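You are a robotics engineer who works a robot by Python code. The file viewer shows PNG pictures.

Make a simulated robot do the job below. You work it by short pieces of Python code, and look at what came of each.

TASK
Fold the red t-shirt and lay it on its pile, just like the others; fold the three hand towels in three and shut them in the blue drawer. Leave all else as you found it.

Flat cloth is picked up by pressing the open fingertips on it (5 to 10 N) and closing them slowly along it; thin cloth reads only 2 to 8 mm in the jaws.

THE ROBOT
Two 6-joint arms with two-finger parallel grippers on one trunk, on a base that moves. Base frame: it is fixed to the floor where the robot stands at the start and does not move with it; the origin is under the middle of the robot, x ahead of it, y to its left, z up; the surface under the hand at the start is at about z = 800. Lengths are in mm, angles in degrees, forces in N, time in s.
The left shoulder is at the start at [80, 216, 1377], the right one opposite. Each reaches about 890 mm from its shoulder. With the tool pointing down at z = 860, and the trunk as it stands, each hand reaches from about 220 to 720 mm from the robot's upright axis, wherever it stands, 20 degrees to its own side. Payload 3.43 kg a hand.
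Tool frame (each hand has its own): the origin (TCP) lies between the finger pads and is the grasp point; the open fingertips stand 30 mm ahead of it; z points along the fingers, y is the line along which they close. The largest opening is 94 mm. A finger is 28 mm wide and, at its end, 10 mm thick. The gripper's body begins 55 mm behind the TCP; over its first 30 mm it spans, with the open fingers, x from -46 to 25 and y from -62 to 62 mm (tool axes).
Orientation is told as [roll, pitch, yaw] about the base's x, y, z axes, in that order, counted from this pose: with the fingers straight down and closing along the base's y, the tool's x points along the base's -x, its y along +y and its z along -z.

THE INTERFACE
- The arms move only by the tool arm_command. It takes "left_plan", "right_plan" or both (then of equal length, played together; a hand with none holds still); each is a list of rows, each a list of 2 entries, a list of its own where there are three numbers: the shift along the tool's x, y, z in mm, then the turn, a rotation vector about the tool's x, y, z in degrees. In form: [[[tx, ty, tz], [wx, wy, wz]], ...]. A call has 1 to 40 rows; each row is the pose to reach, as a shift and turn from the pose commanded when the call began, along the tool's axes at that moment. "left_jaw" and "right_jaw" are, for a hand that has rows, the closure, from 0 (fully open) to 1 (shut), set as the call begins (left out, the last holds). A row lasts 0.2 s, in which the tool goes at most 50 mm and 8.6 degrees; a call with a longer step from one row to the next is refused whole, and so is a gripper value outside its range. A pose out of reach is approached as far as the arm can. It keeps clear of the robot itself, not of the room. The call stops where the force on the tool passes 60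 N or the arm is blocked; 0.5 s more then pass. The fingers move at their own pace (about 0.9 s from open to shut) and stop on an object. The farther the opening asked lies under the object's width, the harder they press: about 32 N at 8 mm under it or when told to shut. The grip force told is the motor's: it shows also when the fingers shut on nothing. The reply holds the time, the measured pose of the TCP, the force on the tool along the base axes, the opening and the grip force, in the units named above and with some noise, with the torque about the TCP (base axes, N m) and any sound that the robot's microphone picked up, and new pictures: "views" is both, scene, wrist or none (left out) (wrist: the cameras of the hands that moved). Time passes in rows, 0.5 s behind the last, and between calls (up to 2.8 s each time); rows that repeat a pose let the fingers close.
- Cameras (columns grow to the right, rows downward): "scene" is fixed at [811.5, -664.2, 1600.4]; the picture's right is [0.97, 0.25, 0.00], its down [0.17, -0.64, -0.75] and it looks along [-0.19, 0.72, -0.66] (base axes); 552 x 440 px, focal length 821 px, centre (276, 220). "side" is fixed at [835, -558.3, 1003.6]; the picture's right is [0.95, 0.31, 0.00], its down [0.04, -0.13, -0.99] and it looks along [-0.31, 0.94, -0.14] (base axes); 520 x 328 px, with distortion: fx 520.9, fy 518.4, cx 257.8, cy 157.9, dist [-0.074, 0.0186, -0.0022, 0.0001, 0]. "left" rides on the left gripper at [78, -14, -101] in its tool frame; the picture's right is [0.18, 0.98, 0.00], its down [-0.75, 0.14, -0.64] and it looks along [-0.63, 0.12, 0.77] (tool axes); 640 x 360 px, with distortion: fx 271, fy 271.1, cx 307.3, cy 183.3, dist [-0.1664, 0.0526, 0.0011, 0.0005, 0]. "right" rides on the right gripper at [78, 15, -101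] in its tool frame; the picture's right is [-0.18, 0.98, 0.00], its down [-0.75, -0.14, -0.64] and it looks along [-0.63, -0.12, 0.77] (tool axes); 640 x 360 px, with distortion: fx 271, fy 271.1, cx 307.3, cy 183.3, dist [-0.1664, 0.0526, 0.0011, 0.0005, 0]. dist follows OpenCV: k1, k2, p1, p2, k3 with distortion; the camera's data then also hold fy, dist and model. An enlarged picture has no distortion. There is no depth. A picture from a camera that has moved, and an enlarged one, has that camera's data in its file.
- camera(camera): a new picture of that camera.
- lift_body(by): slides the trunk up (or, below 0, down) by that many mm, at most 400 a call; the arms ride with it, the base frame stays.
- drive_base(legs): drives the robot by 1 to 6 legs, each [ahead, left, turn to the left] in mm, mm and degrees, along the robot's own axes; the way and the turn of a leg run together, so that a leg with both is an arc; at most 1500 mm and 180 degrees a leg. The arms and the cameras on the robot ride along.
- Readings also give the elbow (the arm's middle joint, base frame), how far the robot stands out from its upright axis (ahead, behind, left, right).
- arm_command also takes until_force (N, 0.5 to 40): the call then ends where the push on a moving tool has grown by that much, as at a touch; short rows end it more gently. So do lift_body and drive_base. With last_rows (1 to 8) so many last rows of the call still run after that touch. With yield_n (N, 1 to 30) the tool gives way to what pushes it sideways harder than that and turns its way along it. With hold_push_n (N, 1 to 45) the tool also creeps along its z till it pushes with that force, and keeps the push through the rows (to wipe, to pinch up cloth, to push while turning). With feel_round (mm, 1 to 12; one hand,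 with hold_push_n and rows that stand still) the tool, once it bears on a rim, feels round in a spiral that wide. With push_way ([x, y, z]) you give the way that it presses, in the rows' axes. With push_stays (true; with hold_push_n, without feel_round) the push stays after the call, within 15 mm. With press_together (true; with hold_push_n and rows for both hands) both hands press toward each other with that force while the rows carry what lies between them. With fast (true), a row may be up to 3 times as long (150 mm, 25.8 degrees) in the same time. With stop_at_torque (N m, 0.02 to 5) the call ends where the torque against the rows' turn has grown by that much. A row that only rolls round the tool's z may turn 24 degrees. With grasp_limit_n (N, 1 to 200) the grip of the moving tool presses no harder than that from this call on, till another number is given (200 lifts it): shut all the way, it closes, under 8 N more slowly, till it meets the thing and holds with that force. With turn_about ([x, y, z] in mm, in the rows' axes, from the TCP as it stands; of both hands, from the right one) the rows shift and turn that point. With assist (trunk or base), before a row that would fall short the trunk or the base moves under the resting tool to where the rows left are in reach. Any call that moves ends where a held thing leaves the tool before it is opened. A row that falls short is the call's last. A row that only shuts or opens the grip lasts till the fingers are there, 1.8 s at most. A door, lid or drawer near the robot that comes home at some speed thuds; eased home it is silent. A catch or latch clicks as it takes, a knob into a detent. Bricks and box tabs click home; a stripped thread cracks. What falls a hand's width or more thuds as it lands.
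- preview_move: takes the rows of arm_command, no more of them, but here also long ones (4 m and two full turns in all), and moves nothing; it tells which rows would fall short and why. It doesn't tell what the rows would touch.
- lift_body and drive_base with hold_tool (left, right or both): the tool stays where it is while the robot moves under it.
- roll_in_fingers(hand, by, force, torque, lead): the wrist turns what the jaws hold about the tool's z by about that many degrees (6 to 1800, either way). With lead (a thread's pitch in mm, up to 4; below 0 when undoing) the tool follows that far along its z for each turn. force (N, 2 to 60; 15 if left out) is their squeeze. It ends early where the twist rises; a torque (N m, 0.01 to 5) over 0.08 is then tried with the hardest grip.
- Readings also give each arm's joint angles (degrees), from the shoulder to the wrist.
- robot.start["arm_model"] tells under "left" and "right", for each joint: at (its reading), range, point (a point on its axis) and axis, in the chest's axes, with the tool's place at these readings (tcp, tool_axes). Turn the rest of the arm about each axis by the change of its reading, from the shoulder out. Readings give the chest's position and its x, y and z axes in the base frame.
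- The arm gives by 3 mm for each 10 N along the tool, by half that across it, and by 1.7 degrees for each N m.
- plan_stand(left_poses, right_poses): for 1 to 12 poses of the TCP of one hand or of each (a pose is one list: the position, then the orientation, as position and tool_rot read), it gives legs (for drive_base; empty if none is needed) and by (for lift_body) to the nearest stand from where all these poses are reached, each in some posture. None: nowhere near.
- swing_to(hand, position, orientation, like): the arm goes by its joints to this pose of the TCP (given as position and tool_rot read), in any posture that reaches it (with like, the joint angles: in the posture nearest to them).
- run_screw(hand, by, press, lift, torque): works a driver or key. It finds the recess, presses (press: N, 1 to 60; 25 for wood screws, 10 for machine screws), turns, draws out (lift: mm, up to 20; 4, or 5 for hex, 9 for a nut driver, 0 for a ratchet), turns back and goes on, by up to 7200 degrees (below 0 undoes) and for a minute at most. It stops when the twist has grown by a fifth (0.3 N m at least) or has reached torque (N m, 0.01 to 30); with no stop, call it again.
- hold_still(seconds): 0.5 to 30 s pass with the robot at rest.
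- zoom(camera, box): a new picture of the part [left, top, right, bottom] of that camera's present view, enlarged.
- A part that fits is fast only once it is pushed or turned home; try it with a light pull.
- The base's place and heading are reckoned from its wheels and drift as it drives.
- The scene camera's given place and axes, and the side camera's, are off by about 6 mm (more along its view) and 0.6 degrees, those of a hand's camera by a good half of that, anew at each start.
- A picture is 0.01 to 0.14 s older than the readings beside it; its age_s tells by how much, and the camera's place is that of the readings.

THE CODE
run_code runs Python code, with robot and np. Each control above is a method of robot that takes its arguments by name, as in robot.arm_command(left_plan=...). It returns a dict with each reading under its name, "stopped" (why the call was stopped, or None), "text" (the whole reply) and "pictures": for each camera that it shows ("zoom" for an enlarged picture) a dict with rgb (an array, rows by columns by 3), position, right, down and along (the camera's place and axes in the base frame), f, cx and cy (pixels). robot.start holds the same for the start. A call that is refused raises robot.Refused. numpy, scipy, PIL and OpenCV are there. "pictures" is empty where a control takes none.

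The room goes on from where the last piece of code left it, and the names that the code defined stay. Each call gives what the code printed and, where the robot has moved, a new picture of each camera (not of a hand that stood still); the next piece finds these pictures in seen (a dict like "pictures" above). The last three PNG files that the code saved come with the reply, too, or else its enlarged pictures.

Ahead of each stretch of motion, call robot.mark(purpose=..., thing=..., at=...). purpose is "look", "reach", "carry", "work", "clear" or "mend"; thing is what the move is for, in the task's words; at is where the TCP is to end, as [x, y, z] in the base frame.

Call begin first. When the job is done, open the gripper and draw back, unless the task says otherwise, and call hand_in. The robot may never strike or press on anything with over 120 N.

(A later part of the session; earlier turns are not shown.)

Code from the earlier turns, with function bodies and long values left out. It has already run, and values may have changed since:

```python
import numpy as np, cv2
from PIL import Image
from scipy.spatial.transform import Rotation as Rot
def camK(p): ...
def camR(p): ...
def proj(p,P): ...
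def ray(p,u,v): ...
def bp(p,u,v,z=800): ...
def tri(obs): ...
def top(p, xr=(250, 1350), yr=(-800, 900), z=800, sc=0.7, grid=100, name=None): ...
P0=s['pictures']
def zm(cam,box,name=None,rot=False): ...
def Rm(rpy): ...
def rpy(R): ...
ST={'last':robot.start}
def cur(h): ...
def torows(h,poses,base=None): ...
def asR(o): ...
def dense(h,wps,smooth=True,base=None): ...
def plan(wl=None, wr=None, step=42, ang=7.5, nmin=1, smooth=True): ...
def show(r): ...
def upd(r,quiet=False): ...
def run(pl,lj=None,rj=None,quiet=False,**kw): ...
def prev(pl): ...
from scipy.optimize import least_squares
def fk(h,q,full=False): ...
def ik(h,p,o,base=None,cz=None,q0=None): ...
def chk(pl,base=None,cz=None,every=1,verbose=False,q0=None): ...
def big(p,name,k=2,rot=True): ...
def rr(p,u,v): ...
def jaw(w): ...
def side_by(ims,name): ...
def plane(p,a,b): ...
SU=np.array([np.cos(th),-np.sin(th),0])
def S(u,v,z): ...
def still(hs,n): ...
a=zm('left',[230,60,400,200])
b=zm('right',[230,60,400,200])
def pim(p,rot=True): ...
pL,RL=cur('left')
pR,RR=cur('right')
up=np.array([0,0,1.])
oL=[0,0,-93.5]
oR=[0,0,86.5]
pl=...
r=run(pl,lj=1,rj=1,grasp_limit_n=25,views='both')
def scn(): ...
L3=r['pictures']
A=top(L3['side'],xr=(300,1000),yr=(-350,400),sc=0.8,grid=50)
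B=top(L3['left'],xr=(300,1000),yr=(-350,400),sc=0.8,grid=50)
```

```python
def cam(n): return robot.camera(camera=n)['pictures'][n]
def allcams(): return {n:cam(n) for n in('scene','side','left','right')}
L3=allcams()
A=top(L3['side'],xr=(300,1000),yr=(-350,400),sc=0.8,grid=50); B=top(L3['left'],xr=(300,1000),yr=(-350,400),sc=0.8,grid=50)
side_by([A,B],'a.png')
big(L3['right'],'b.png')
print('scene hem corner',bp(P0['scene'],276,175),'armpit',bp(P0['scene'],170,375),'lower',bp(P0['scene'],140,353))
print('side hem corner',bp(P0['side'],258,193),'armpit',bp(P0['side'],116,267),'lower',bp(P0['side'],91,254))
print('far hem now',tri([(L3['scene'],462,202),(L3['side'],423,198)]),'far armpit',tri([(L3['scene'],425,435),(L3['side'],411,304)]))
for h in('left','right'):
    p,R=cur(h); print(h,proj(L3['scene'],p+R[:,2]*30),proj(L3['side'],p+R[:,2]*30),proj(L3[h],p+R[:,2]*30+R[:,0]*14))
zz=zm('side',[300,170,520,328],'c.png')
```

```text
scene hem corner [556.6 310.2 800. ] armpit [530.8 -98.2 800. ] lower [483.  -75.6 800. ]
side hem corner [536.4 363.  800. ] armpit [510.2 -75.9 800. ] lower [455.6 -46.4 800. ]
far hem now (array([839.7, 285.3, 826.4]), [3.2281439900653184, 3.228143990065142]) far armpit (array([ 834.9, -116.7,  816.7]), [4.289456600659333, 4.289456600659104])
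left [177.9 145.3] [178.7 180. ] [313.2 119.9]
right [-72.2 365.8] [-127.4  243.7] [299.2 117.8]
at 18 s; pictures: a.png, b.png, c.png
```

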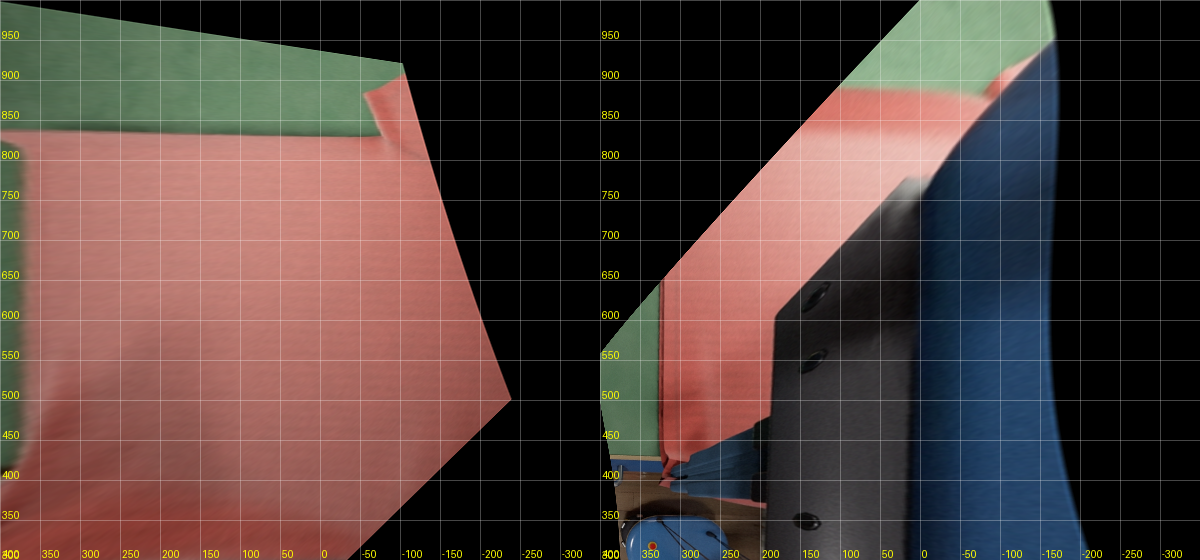

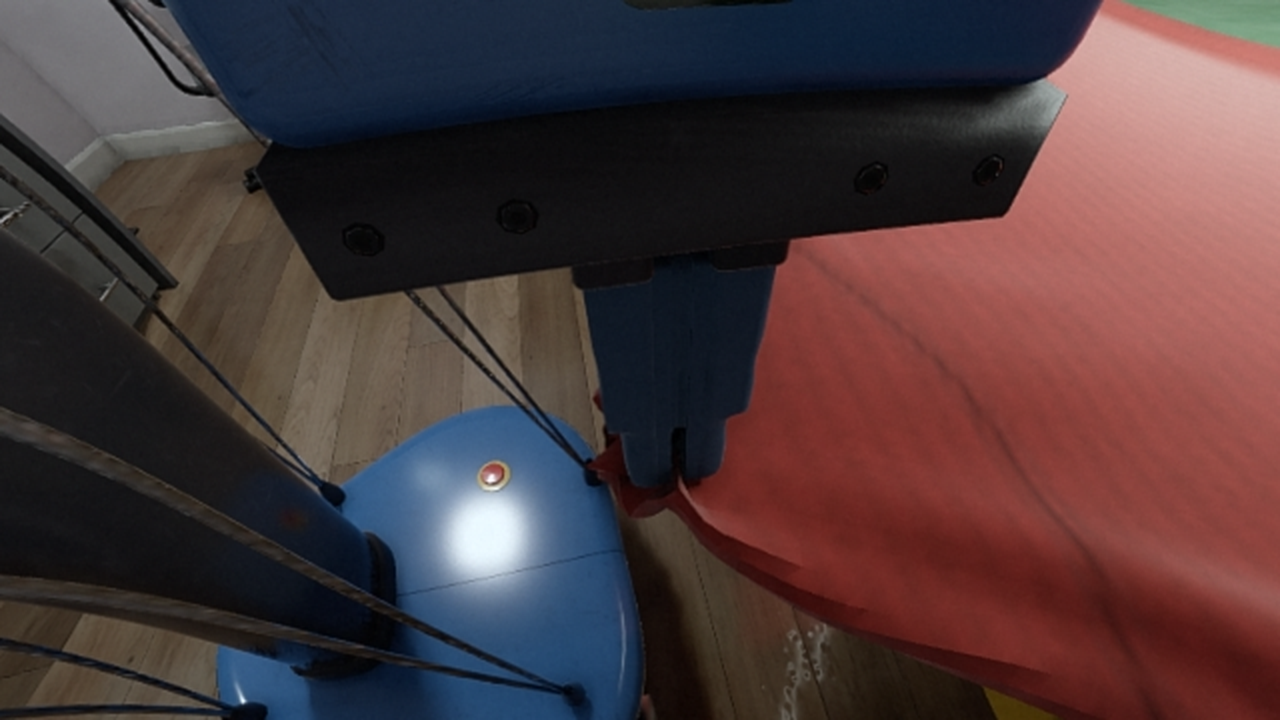

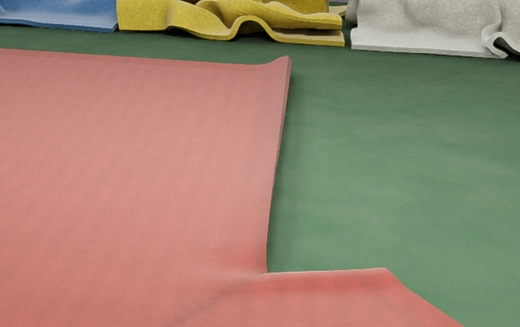

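```python
def Rt(yaw,tilt=0,az=0):
    # tool down with this yaw, then the fingers lean by tilt toward azimuth az
    ax=np.array([np.sin(np.radians(az)),-np.cos(np.radians(az)),0])
    return Rot.from_rotvec(ax*np.radians(tilt)).as_matrix()@Rm([0,0,yaw])
def tip2(p,R): return (np.asarray(p,float)-30*R[:,2],R)
def tip(h): p,R=cur(h); return p+30*R[:,2]
def arc(a,b,H,n,yaw0,yaw1,tilt=lambda s:0,az=0,pw=1.0):
    out=[]
    for i in range(1,n+1):
        s=i/n; c=(1-np.cos(np.pi*s))/2; c=0.7*c+0.3*s
        p=a+(b-a)*c; p=p+np.array([0,0,(H-(a[2]+b[2])/2)*np.sin(np.pi*s)**pw])
        out.append(tip2(p,Rt(yaw0+(yaw1-yaw0)*s,tilt(s),az)))
    return out
n=20
pl={'left':arc(tip('left'),np.array([538,310,814.]),868,n,-93.5,-91),
    'right':arc(tip('right'),np.array([640,-185,814.]),958,n,86.5,89,tilt=lambda s:24*np.sin(np.pi*s)**1.2)}
chk(pl)
for p,R in pl['right'][::2]: print(np.round(p+30*R[:,2]), round(np.hypot(p[0]+30*R[0,2]-458,p[2]+30*R[2,2]-803)))
prev(pl)
```

```text
left n 20 bad [] qmin [  12.   -3.    0.   79.   -0. -112. -110.] qmax [  17.   18.    0.  110.    0.  -98. -103.] el zmin 1013
right n 20 bad [] qmin [ -12.  -27.    0.   48.   -3. -103.  -86.] qmax [ -3.  37.   0. 142.  -0. -86. -75.] el zmin 1013
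[ 268. -179.  851.] 196
[ 293. -180.  891.] 187
[ 328. -180.  923.] 177
[ 373. -181.  947.] 167
[ 424. -182.  957.] 158
[ 477. -182.  955.] 153
[ 528. -183.  940.] 154
[ 573. -184.  913.] 159
[ 608. -185.  877.] 168
[ 633. -185.  836.] 178
every row is in reach
at 18 s; pictures: scene, side
```

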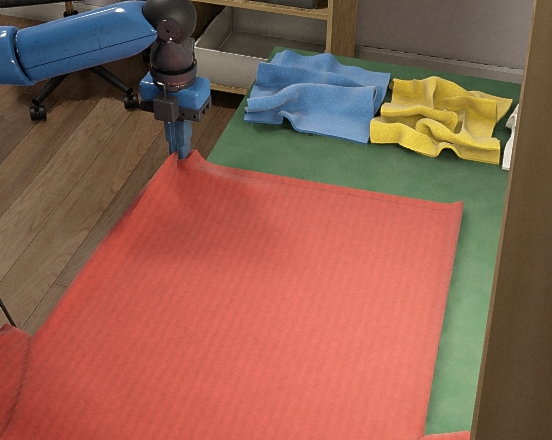

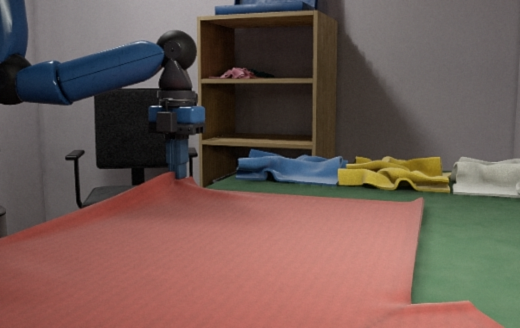

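```python
pl={'left':arc(tip('left'),np.array([538,310,814.]),872,n,-93.5,-91),
    'right':arc(tip('right'),np.array([640,-185,814.]),968,n,86.5,89,tilt=lambda s:20*np.sin(np.pi*s)**1.2)}
chk(pl)
robot.mark(purpose='work',thing='fold the near side of the red t-shirt',at=list(pl['right'][-1][0]))
r=run(pl,views='both')
L4=allcams()
big(L4['right'],'a.png'); big(L4['left'],'b.png')
top(L4['scene'],xr=(350,950),yr=(-300,450),sc=1.3,grid=50,name='c.png')
```

```text
left n 20 bad [] qmin [  12.   -3.    0.   79.   -0. -112. -110.] qmax [  17.   18.    0.  110.    0.  -98. -103.] el zmin 1013
right n 20 bad [] qmin [ -12.  -27.    0.   48.   -3. -111.  -86.] qmax [ -3.  37.   0. 142.  -0. -86. -75.] el zmin 1013
t=22.8 stopped=None
 left: p=[538.0, 310.6, 844.7] o=[0.2, -0.1, -91.1] F=[-0.4, -0.9, 0.6] w=2.7 g=32.3 q=[11.8, 18.1, 0.0, 79.6, 0.2, -97.6, -102.9] el=[225.0, 246.0, 1044.0]
 right: p=[639.4, -183.6, 843.9] o=[-0.4, 0.0, 89.2] F=[0.3, 0.9, 0.2] w=2.0 g=32.5 q=[-3.3, 36.4, 0.0, 49.8, -0.1, -85.8, -85.8] el=[324.0, -202.0, 1107.0]
 base=[-0.7, -0.6, -0.1] chest=[-0.4, -0.1, 1376.6] {"left joints allow a turn about the tool's z of": [70.0, -270.0], "right joints allow a turn about the tool's z of": [250.0, -80.0]}
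at 23 s; pictures: scene, right, left, side, a.png, b.png, c.png
```

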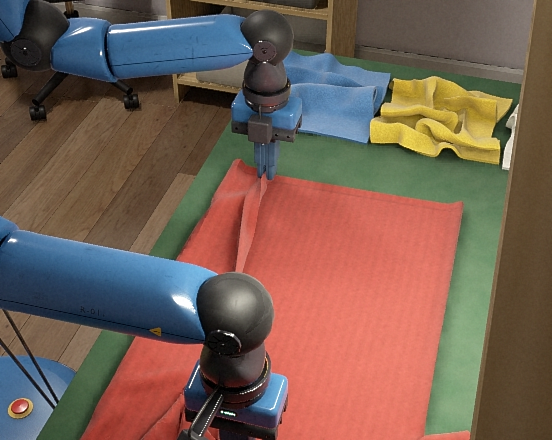

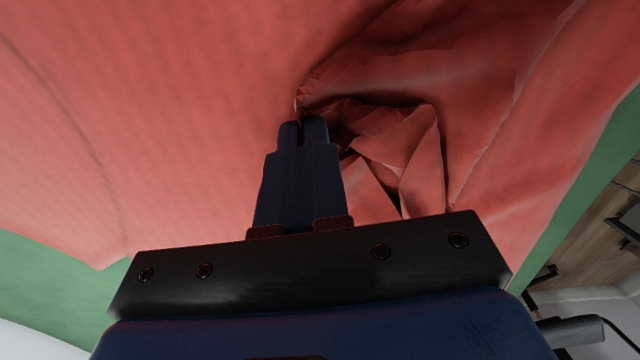

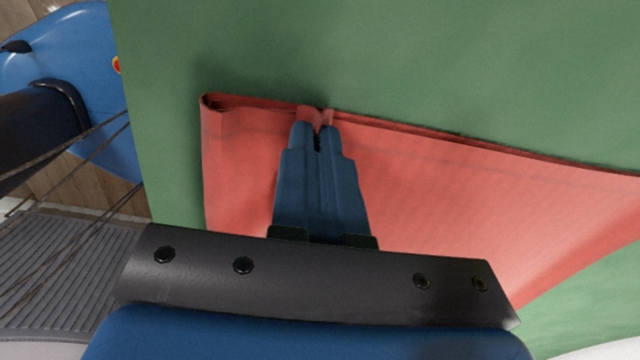

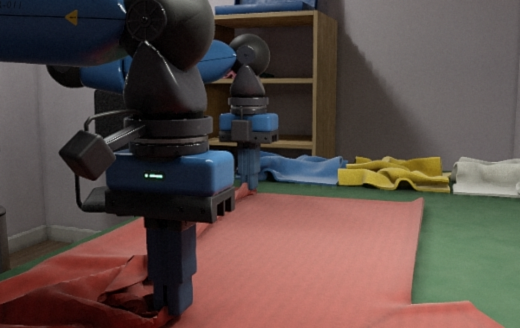

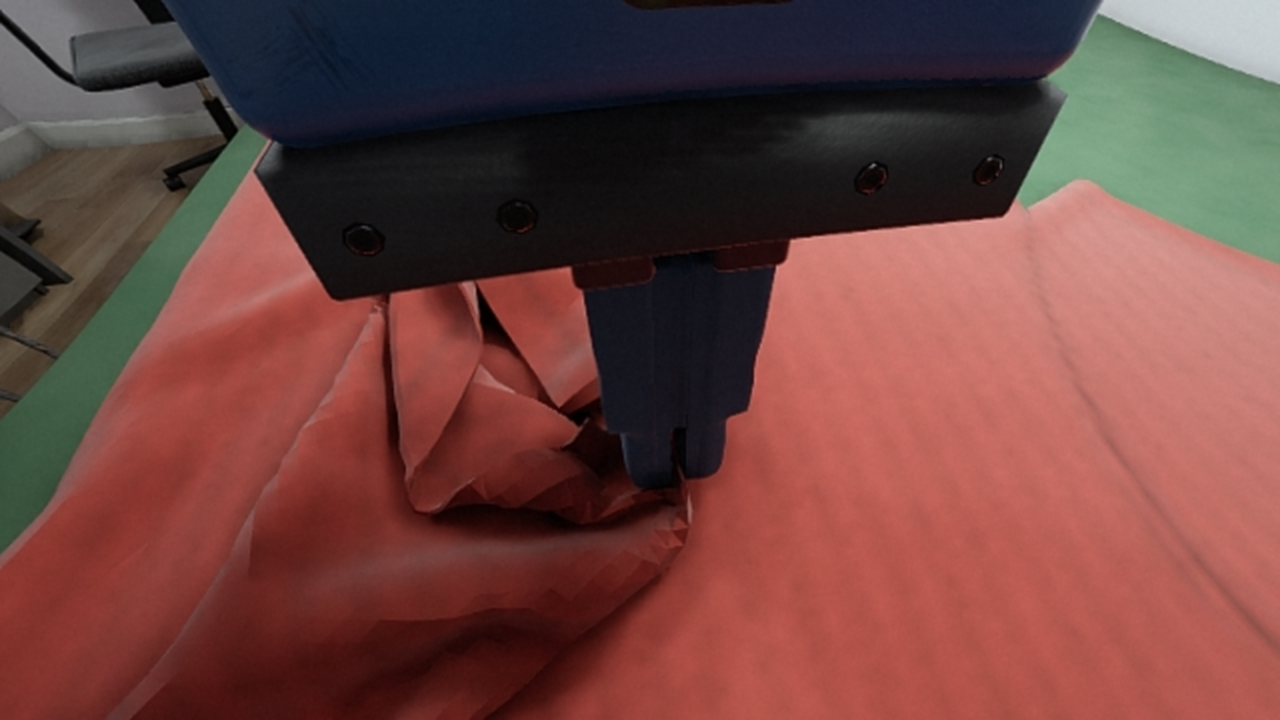

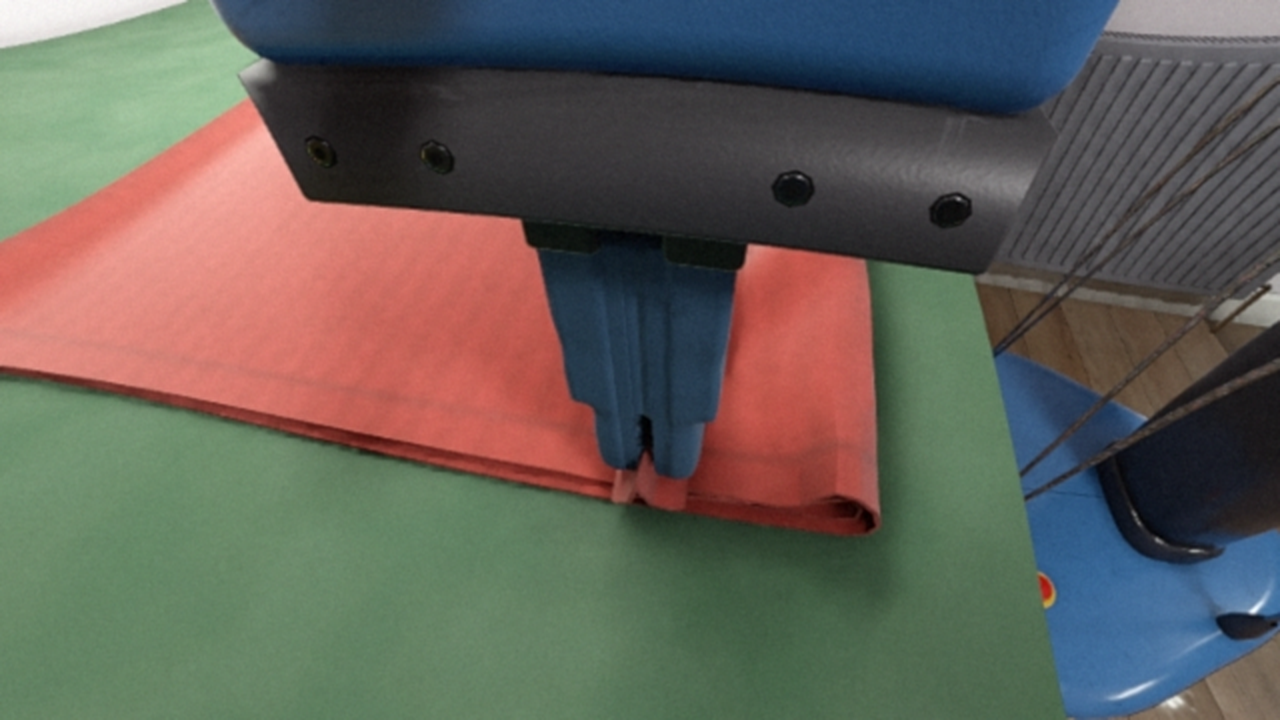

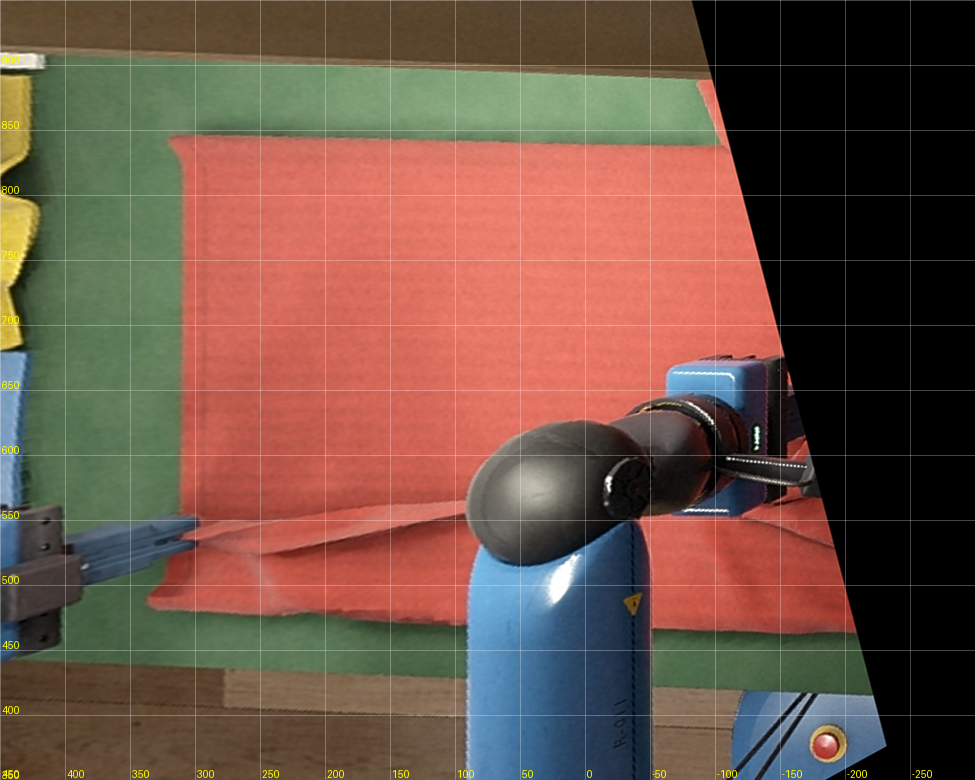

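```python
a=zm('side',[0,200,230,328],'a.png')
b=zm('right',[280,20,520,220],'b.png',True)
A=top(L4['right'],xr=(380,800),yr=(-330,90),z=806,sc=1.4,grid=50); B=top(L4['left'],xr=(380,800),yr=(0,420),z=806,sc=1.4,grid=50)
side_by([B,A],'c.png')
```

```text
at 23 s; pictures: a.png, b.png, c.png
```

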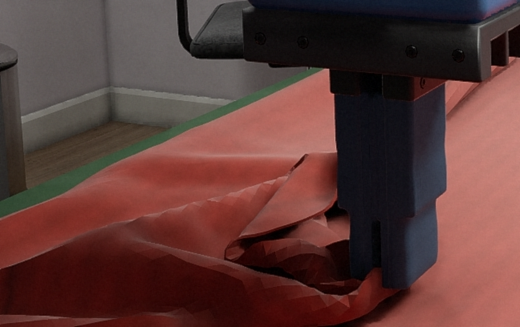

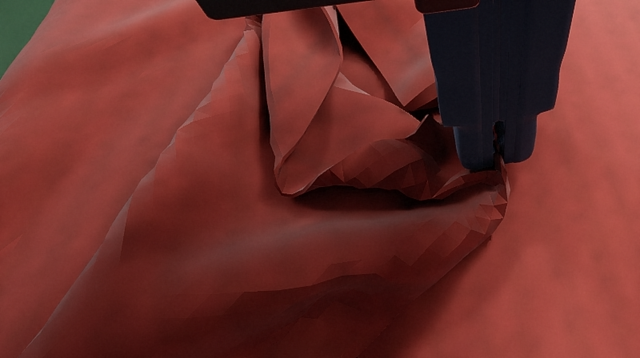

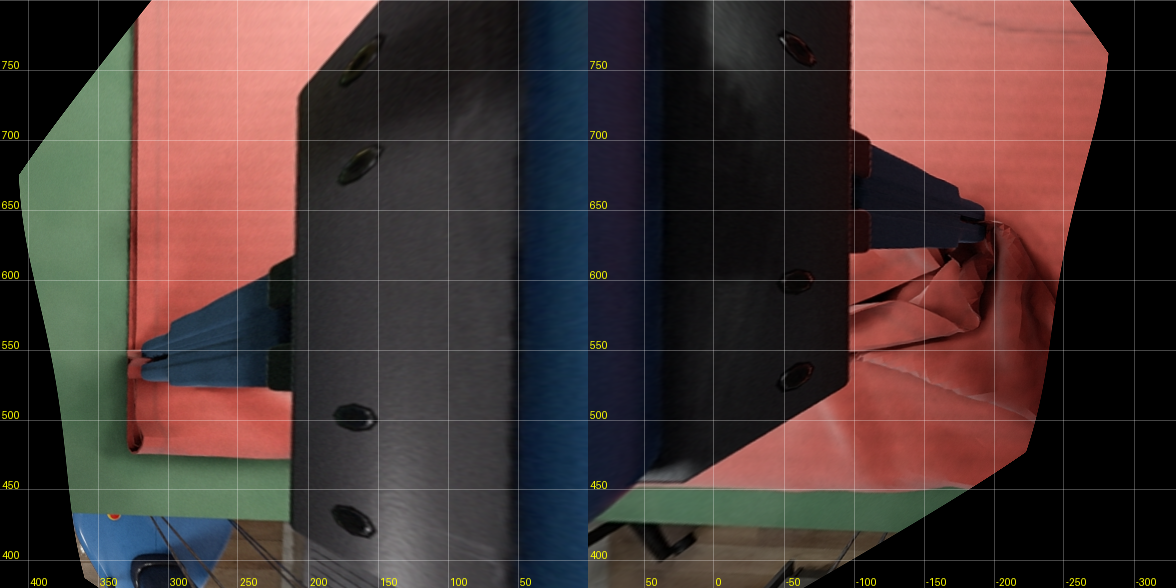

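```python
robot.mark(purpose='clear',thing='let go of the near side of the red t-shirt',at=list(cur('right')[0]))
r=run(still(['left','right'],3),lj=jaw(60),rj=0,views='both')
L5=allcams()
a=zm('side',[0,200,260,328],'a.png')
b=zm('right',[230,20,520,220]); c=zm('left',[180,50,470,230])
side_by([pim(c),pim(b)],'b.png')
```

```text
t=24.9 stopped=None
 left: p=[538.4, 310.6, 843.5] o=[0.1, -0.2, -91.2] F=[-0.8, -0.3, -0.2] w=59.8 g=0.0 q=[11.8, 18.1, 0.0, 79.4, 0.2, -97.5, -102.9] el=[225.0, 246.0, 1044.0]
 right: p=[640.0, -183.6, 843.7] o=[0.0, 0.2, 89.1] F=[-0.2, -0.3, 0.5] w=93.5 g=0.1 q=[-3.3, 36.8, 0.0, 49.1, -0.1, -85.9, -85.8] el=[326.0, -201.0, 1109.0]
 base=[-0.7, -0.6, -0.1] chest=[0.4, -0.0, 1376.6] {"left joints allow a turn about the tool's z of": [70.0, -270.0], "right joints allow a turn about the tool's z of": [250.0, -80.0]}
at 25 s; pictures: scene, right, left, side, a.png, b.png
```

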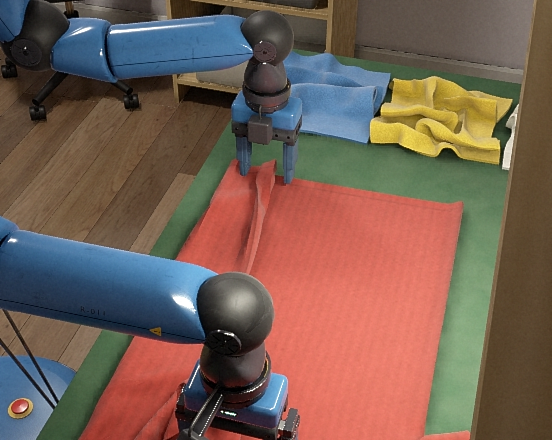

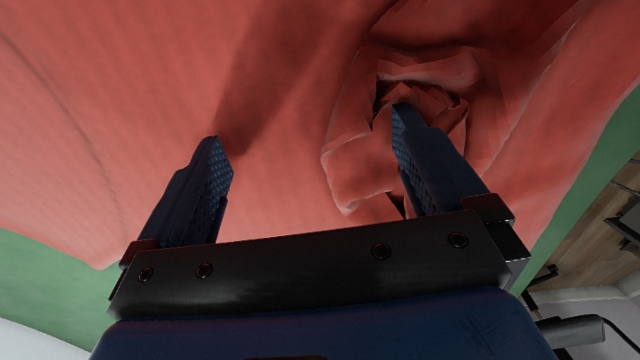

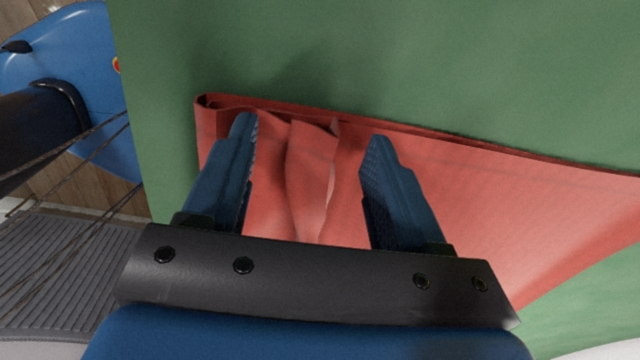

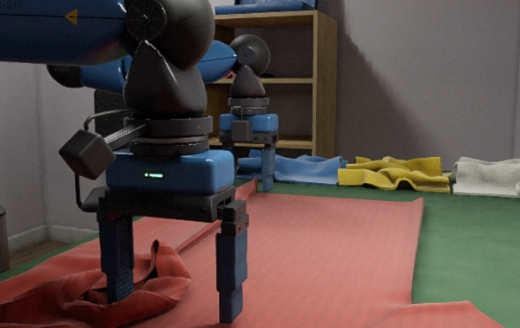

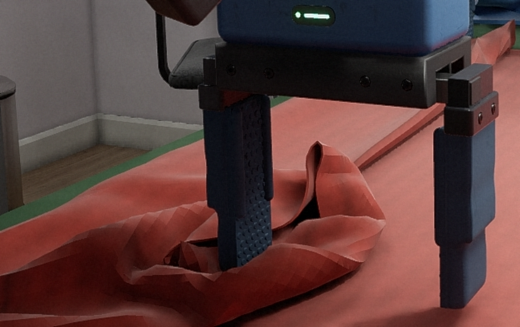

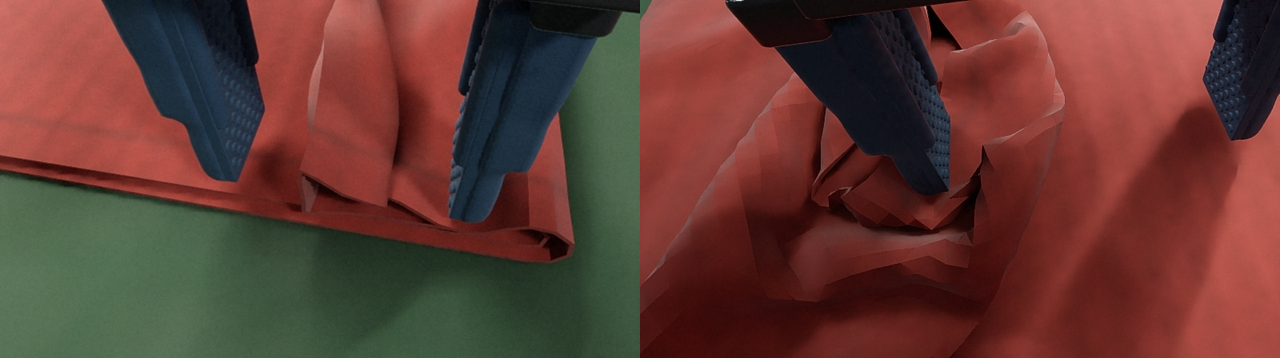

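```python
def fingerpose(pt,R,w,sgn):
    # pose that puts the tip of the finger on side sgn (tool y) at pt
    return (np.asarray(pt,float)-30*R[:,2]-sgn*(w/2+5)*R[:,1],R)
def ftip(h,sgn):
    p,R=cur(h); w=ST['last'][h+'_width']; return p+30*R[:,2]+sgn*(w/2+5)*R[:,1]
print(ftip('left',-1),ftip('right',1))
aL=ftip('left',-1); aR=ftip('right',1); n=8
pl={'left':[fingerpose(aL+np.array([80*s,0,-3*min(1,4*s)]),Rt(-91,10*s),60,-1) for s in np.linspace(0,1,n+1)[1:]],
    'right':[fingerpose(aR+np.array([105*s,-4*s,-2*min(1,4*s)]),Rt(89,25*s),94,1) for s in np.linspace(0,1,n+1)[1:]]}
chk(pl)
robot.mark(purpose='work',thing='smooth the folded side of the red t-shirt',at=list(pl['right'][-1][0]))
r=run(pl,views='both')
a=zm('side',[40,170,340,328],'a.png')
```

```text
[503.6 311.2 813.4] [ 588.3 -182.9  813.7]
left n 8 bad [] qmin [  11.   19.    0.   68.    0.  -96. -103.] qmax [  12.   25.    0.   78.    2.  -84. -102.] el zmin 1047
right n 8 bad [] qmin [ -3.  37.   0.  47.  -1. -83. -86.] qmax [ -3.  38.   0.  49.  -0. -60. -86.] el zmin 1110
t=27.1 stopped=None
 left: p=[612.5, 310.7, 846.8] o=[10.2, 0.3, -90.7] F=[-0.9, -0.1, -0.8] w=59.8 g=0.0 q=[10.8, 24.8, 0.0, 69.3, 1.8, -84.0, -101.5] el=[262.0, 250.0, 1063.0]
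 right: p=[727.6, -187.8, 861.3] o=[-24.9, -0.5, 89.3] F=[-2.6, 0.0, -0.6] w=93.7 g=0.0 q=[-2.8, 37.1, 0.0, 48.3, -1.2, -60.5, -86.0] el=[328.0, -204.0, 1110.0]
 base=[-0.7, -0.6, -0.1] chest=[0.4, 0.2, 1376.6] {"left joints allow a turn about the tool's z of": [70.0, -270.0], "right joints allow a turn about the tool's z of": [250.0, -80.0]}
at 27 s; pictures: scene, right, left, side, a.png
```

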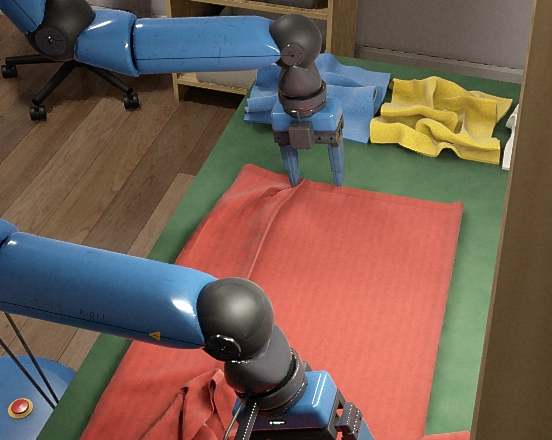

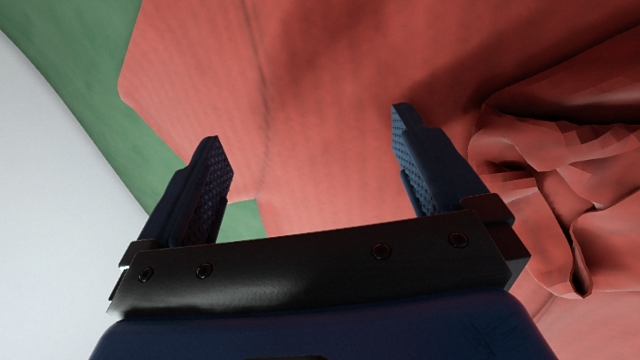

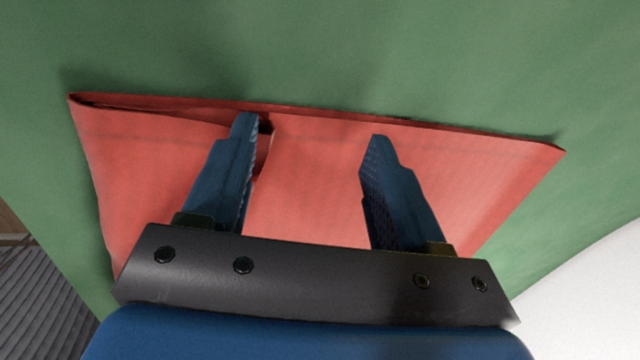

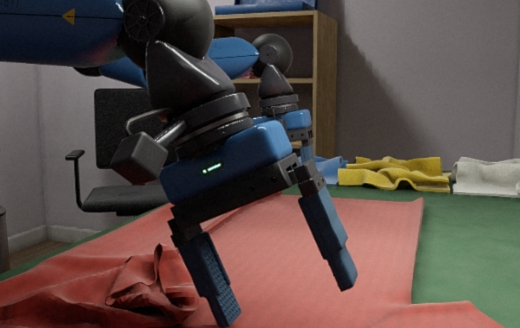

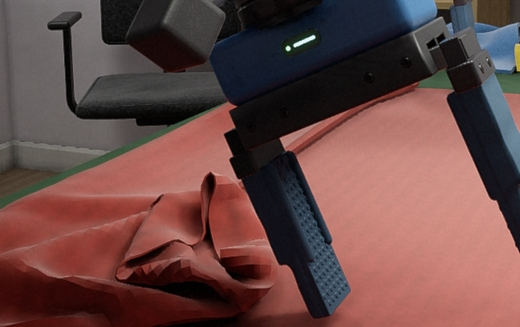

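```python
L6=allcams()
zs=zm('scene',[120,340,290,440],'a.png')
zr=zm('right',[440,60,640,320],'b.png',True)
zd=zm('side',[70,225,220,328],'c.png')
```

```text
at 27 s; pictures: a.png, b.png, c.png
```

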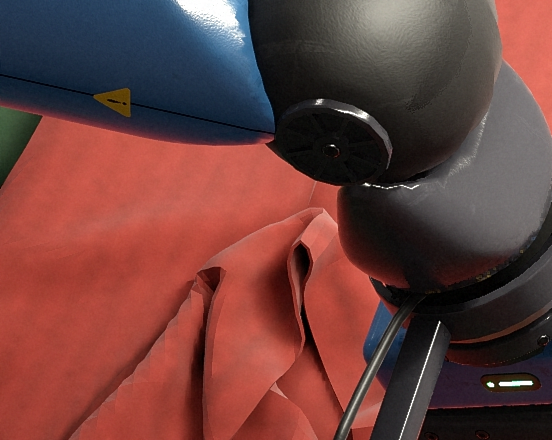

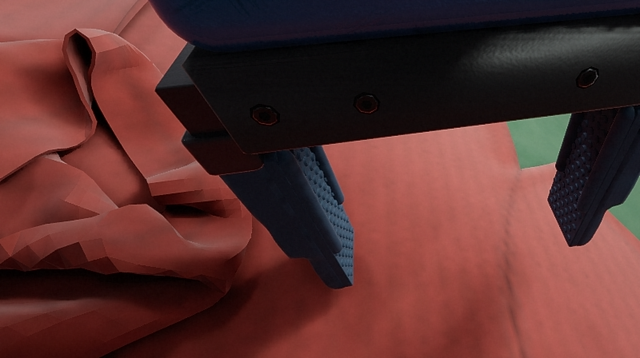

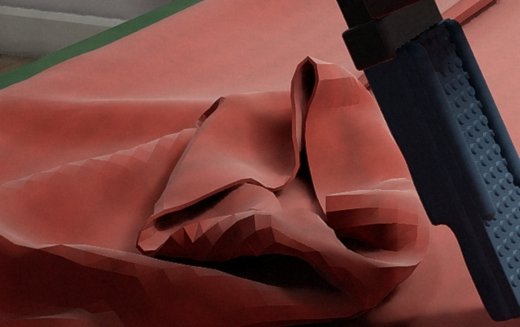

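```python
A=top(L6['right'],xr=(420,1000),yr=(-350,90),z=806,sc=1.4,grid=50); B=top(L6['left'],xr=(420,1000),yr=(0,420),z=806,sc=1.4,grid=50)
side_by([B,A],'a.png')
top(L6['scene'],xr=(400,950),yr=(-300,450),z=806,sc=1.3,grid=50,name='b.png')
```

```text
at 27 s; pictures: a.png, b.png
```

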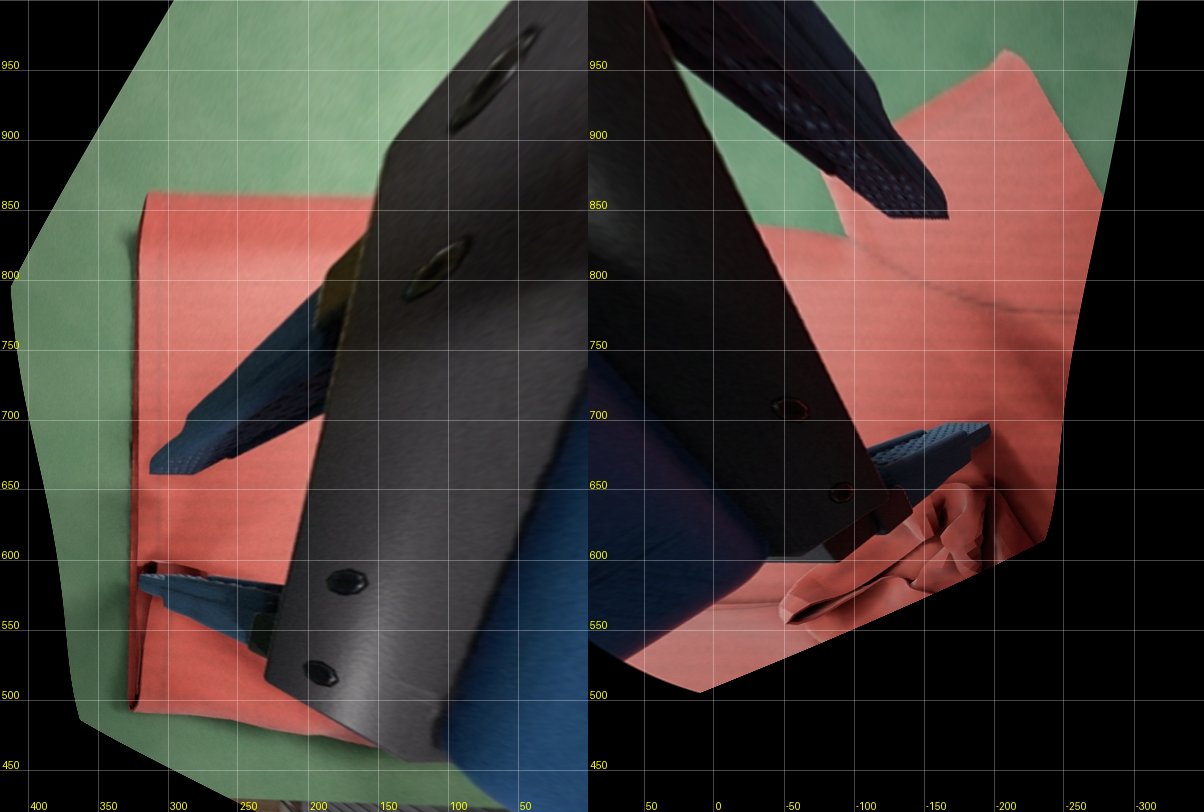

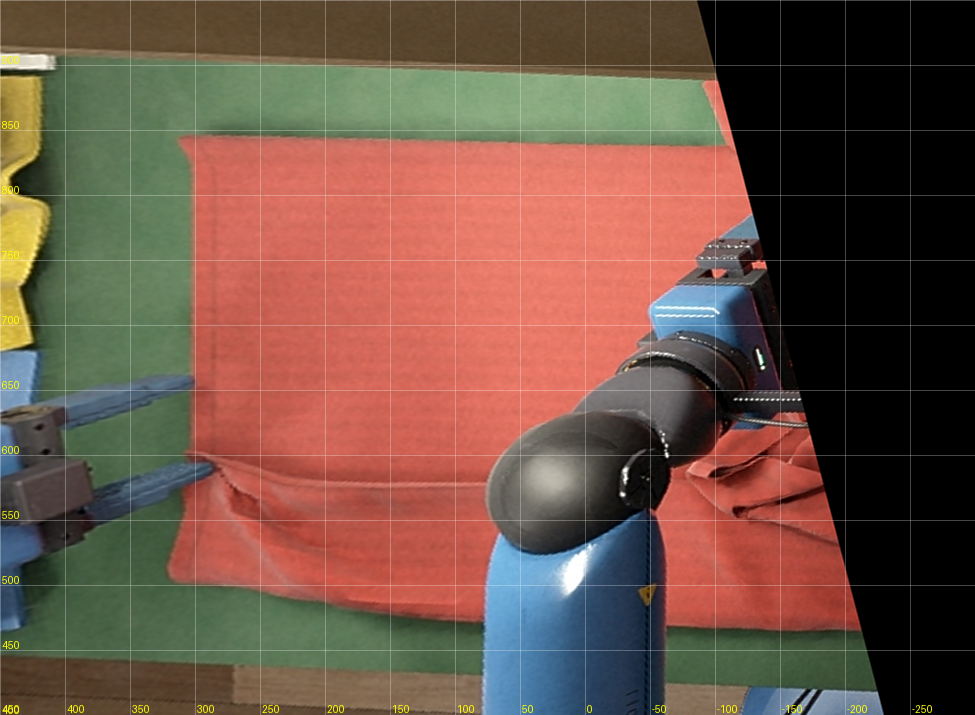

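```python
for z in (815,822,830): print(bp(zd,140,248,z))
pL,RL=cur('left'); pR,RR=cur('right')
pl=plan([(pL+np.array([-30,0,0]),RL),(pL+np.array([-36,0,25]),RL),([580,305,900],Rt(-91))],
        [(pR+np.array([-5,0,25]),RR),([680,-184,898],Rt(89,18)),([590,-180,892],Rt(89))],step=25,ang=6)
chk(pl)
robot.mark(purpose='mend',thing='doubled-back sleeve of the red t-shirt',at=[590,-180,892])
r=run(pl,rj=jaw(45),views='both')
L7=allcams()
zr=zm('right',[220,20,460,230],'b.png',True)
A=top(L7['right'],xr=(420,800),yr=(-350,90),z=815,sc=1.4,grid=50); B=top(L7['left'],xr=(420,800),yr=(0,420),z=806,sc=1.4,grid=50)
side_by([B,A],'a.png')
zd=zm('side',[70,225,220,328],'c.png')
```

```text
[ 578.1 -194.7  815. ]
[ 587.7 -208.2  822. ]
[ 598.6 -223.6  830. ]
left n 7 bad [] qmin [  10.   19.    0.   76.    0. -104. -102.] qmax [  12.   26.    0.   82.    2.  -86. -101.] el zmin 1046
right n 7 bad [] qmin [  -4.   26.    0.   53.   -1. -102.  -86.] qmax [ -3.  36.   0.  75.  -0. -65. -85.] el zmin 1069
t=28.9 stopped=None
 left: p=[580.2, 304.8, 900.1] o=[0.0, 0.1, -91.2] F=[-1.7, -0.4, -1.2] w=59.8 g=0.1 q=[10.1, 25.7, 0.0, 78.0, -0.1, -103.7, -101.3] el=[268.0, 249.0, 1066.0]
 right: p=[589.7, -179.4, 891.7] o=[-0.4, -0.1, 88.8] F=[1.6, -0.9, 0.2] w=45.2 g=0.1 q=[-4.0, 25.8, 0.0, 76.3, 0.1, -101.7, -84.7] el=[271.0, -202.0, 1067.0]
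 base=[-0.7, -0.6, -0.1] chest=[0.4, -0.1, 1376.6] {"left joints allow a turn about the tool's z of": [70.0, -270.0], "right joints allow a turn about the tool's z of": [250.0, -80.0]}
at 29 s; pictures: scene, right, left, side, b.png, a.png, c.png
```

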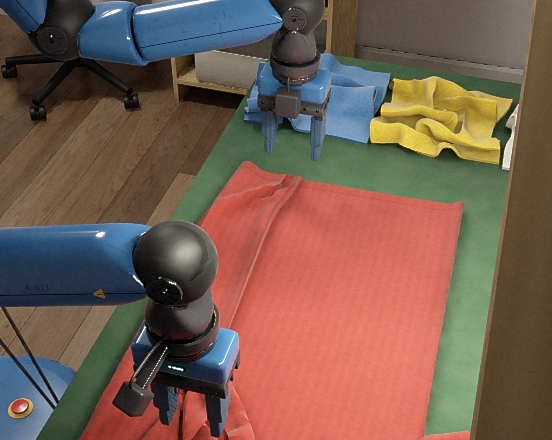

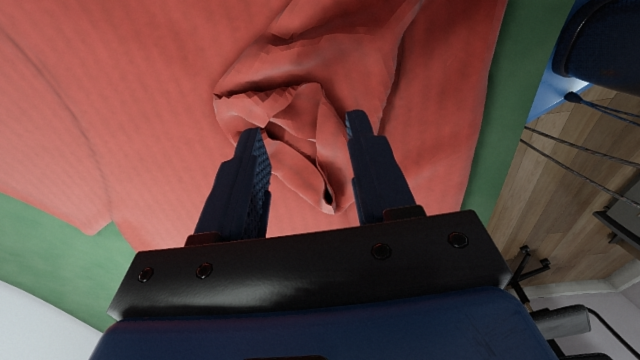

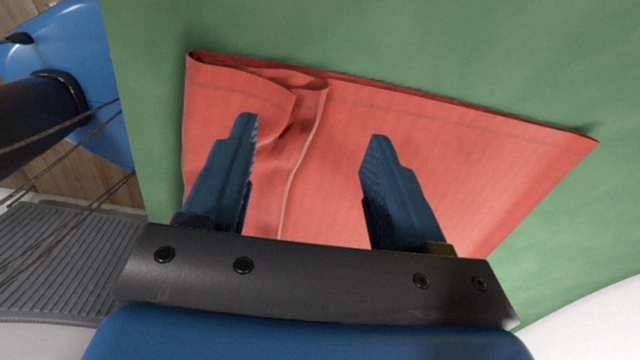

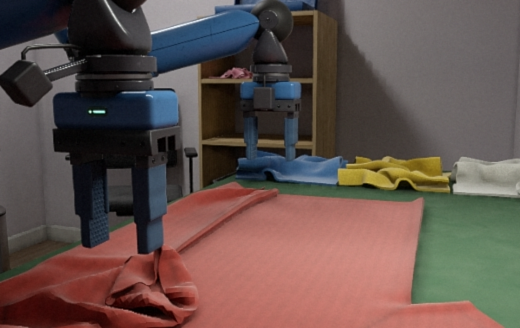

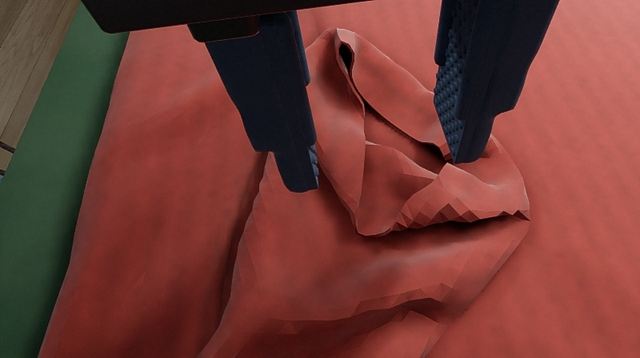

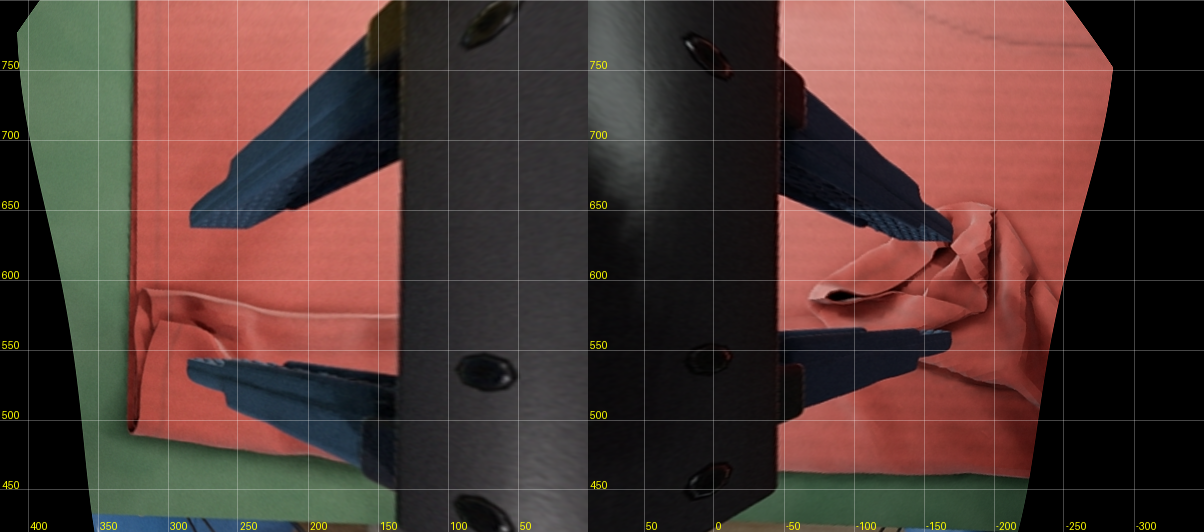

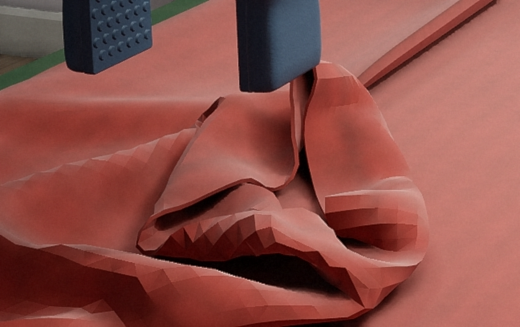

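```python
pR,RR=cur('right'); w=ST['last']['right_width']
def fc(h,sx,sy): 
    p,R=cur(h); return p+30*R[:,2]+sx*R[:,0]+sy*R[:,1]
obs_side=[(zd,(66,67),fc('right',14,w/2+10)),(zd,(92,74),fc('right',14,w/2)),(zd,(151,48),fc('right',-14,w/2)),(zd,(241,87),fc('right',14,-w/2)),(zd,(266,93),fc('right',14,-w/2-10)),(zd,(322,63),fc('right',-14,-w/2-10)),
 (P0['side'],(258,193),[546.8,325.9,803]),(P0['side'],(116,267),[517.6,-86.7,803]),(P0['side'],(91,254),[474.2,-61.3,803])]
obs_scene=[(P0['scene'],(276,175),[546.8,325.9,803]),(P0['scene'],(170,375),[517.6,-86.7,803]),(P0['scene'],(140,353),[474.2,-61.3,803]),
 (L7['scene'],(217,435),fc('right',14,-w/2-5)),(L7['scene'],(315,159),fc('left',-14,35)),(L7['scene'],(268,152),fc('left',-14,-35))]
def corr(p,x):
    Rc=Rot.from_rotvec(np.radians(x[3:])).as_matrix(); q=dict(p)
    q['position']=np.array(p['position'])+x[:3]
    for k in('right','down','along'): q[k]=Rc@np.array(p[k])
    return q
def fitcam(obs,f0):
    def f(x): return np.r_[np.concatenate([(proj(corr(p,x),np.array(P,float))-uv)*f0/p['f']/1.5 for p,uv,P in obs]),x[:3]/6,x[3:]/.5]
    so=least_squares(f,np.zeros(6)); print(np.round(so.x,2),np.round(so.fun[:-6]*1.5,1)); return so.x
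CX={'side':fitcam(obs_side,521),'scene':fitcam(obs_scene,821)}
zdc=corr(zd,CX['side'])
for n,a,b in [('tip',(358,233),(140,248)),('peak',(336,29),(308,58)),('apex',(529,217),(365,310)),('mid hem',(448,163),(325,212)),('notch',(365,140),(290,183))]:
    print(n,tri([rr(zr,*a),(zdc,*b)]))
```

```text
[-1.1  5.  -3.  -0.1 -0.1 -0. ] [-0.8  0.8  0.6 -0.3  1.  -1.2 -1.7  0.8  0.9  0.1 -0.2 -0.2 -1.4  0.4 -1.9 -1.   3.4  0.6]
[-3.2  3.2 -0.1  0.3  0.6 -0.2] [-0.1 -0.5 -2.  -1.   2.3 -1.5 -0.1  1.3 -0.8  0.9  0.5  0.6]
tip (array([ 577.8, -191.3,  811.3]), [0.49111737507698117, 0.4911173750770382])
peak (array([582.5, -97.8, 840.3]), [2.082040957300866, 2.0820409573006864])
apex (array([ 652.8, -199.9,  809. ]), [0.7261214535489413, 0.7261214535490312])
mid hem (array([ 624.1, -170.5,  819.1]), [1.0492925656925451, 1.049292565692494])
notch (array([ 592.8, -142.3,  810.8]), [5.170513169335363, 5.170513169335199])
at 29 s; pictures: none, as the robot has not moved
```

```python
pl=plan(None,[([591,-183,862],Rt(15)),([591,-183,850],Rt(0))],ang=8.3)
chk(pl)
robot.mark(purpose='mend',thing='doubled-back sleeve of the red t-shirt',at=[591,-183,838])
r=run(pl,rj=jaw(32),grasp_limit_n=200,views='wrist')
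zr=zm('right',[220,40,400,190],'b.png',True)
zd=zm('side',[70,225,220,328],'c.png')
```

```text
right n 11 bad [] qmin [  -4.   26.    0.   68.   -0. -101.  -77.] qmax [ -4.  26.   0.  76.   0. -94.   4.] el zmin 1068
t=31.5 stopped=None
 left: p=[580.2, 304.9, 900.1] o=[0.1, 0.1, -91.2] F=[-1.8, -0.4, -1.3] w=59.8 g=0.1 q=[10.1, 25.7, 0.0, 78.1, 0.0, -103.6, -101.3] el=[267.0, 249.0, 1066.0]
 right: p=[591.0, -183.5, 849.7] o=[0.2, 0.3, 0.0] F=[-0.3, 0.0, 2.4] w=32.1 g=0.1 q=[-3.5, 26.2, 0.0, 68.1, 0.2, -94.6, 3.5] el=[273.0, -204.0, 1068.0]
 base=[-0.7, -0.6, -0.1] chest=[0.5, -0.0, 1376.6] {"right joints allow a turn about the tool's z of": [160.0, -170.0]}
at 31 s; pictures: scene, right, side, b.png, c.png
```

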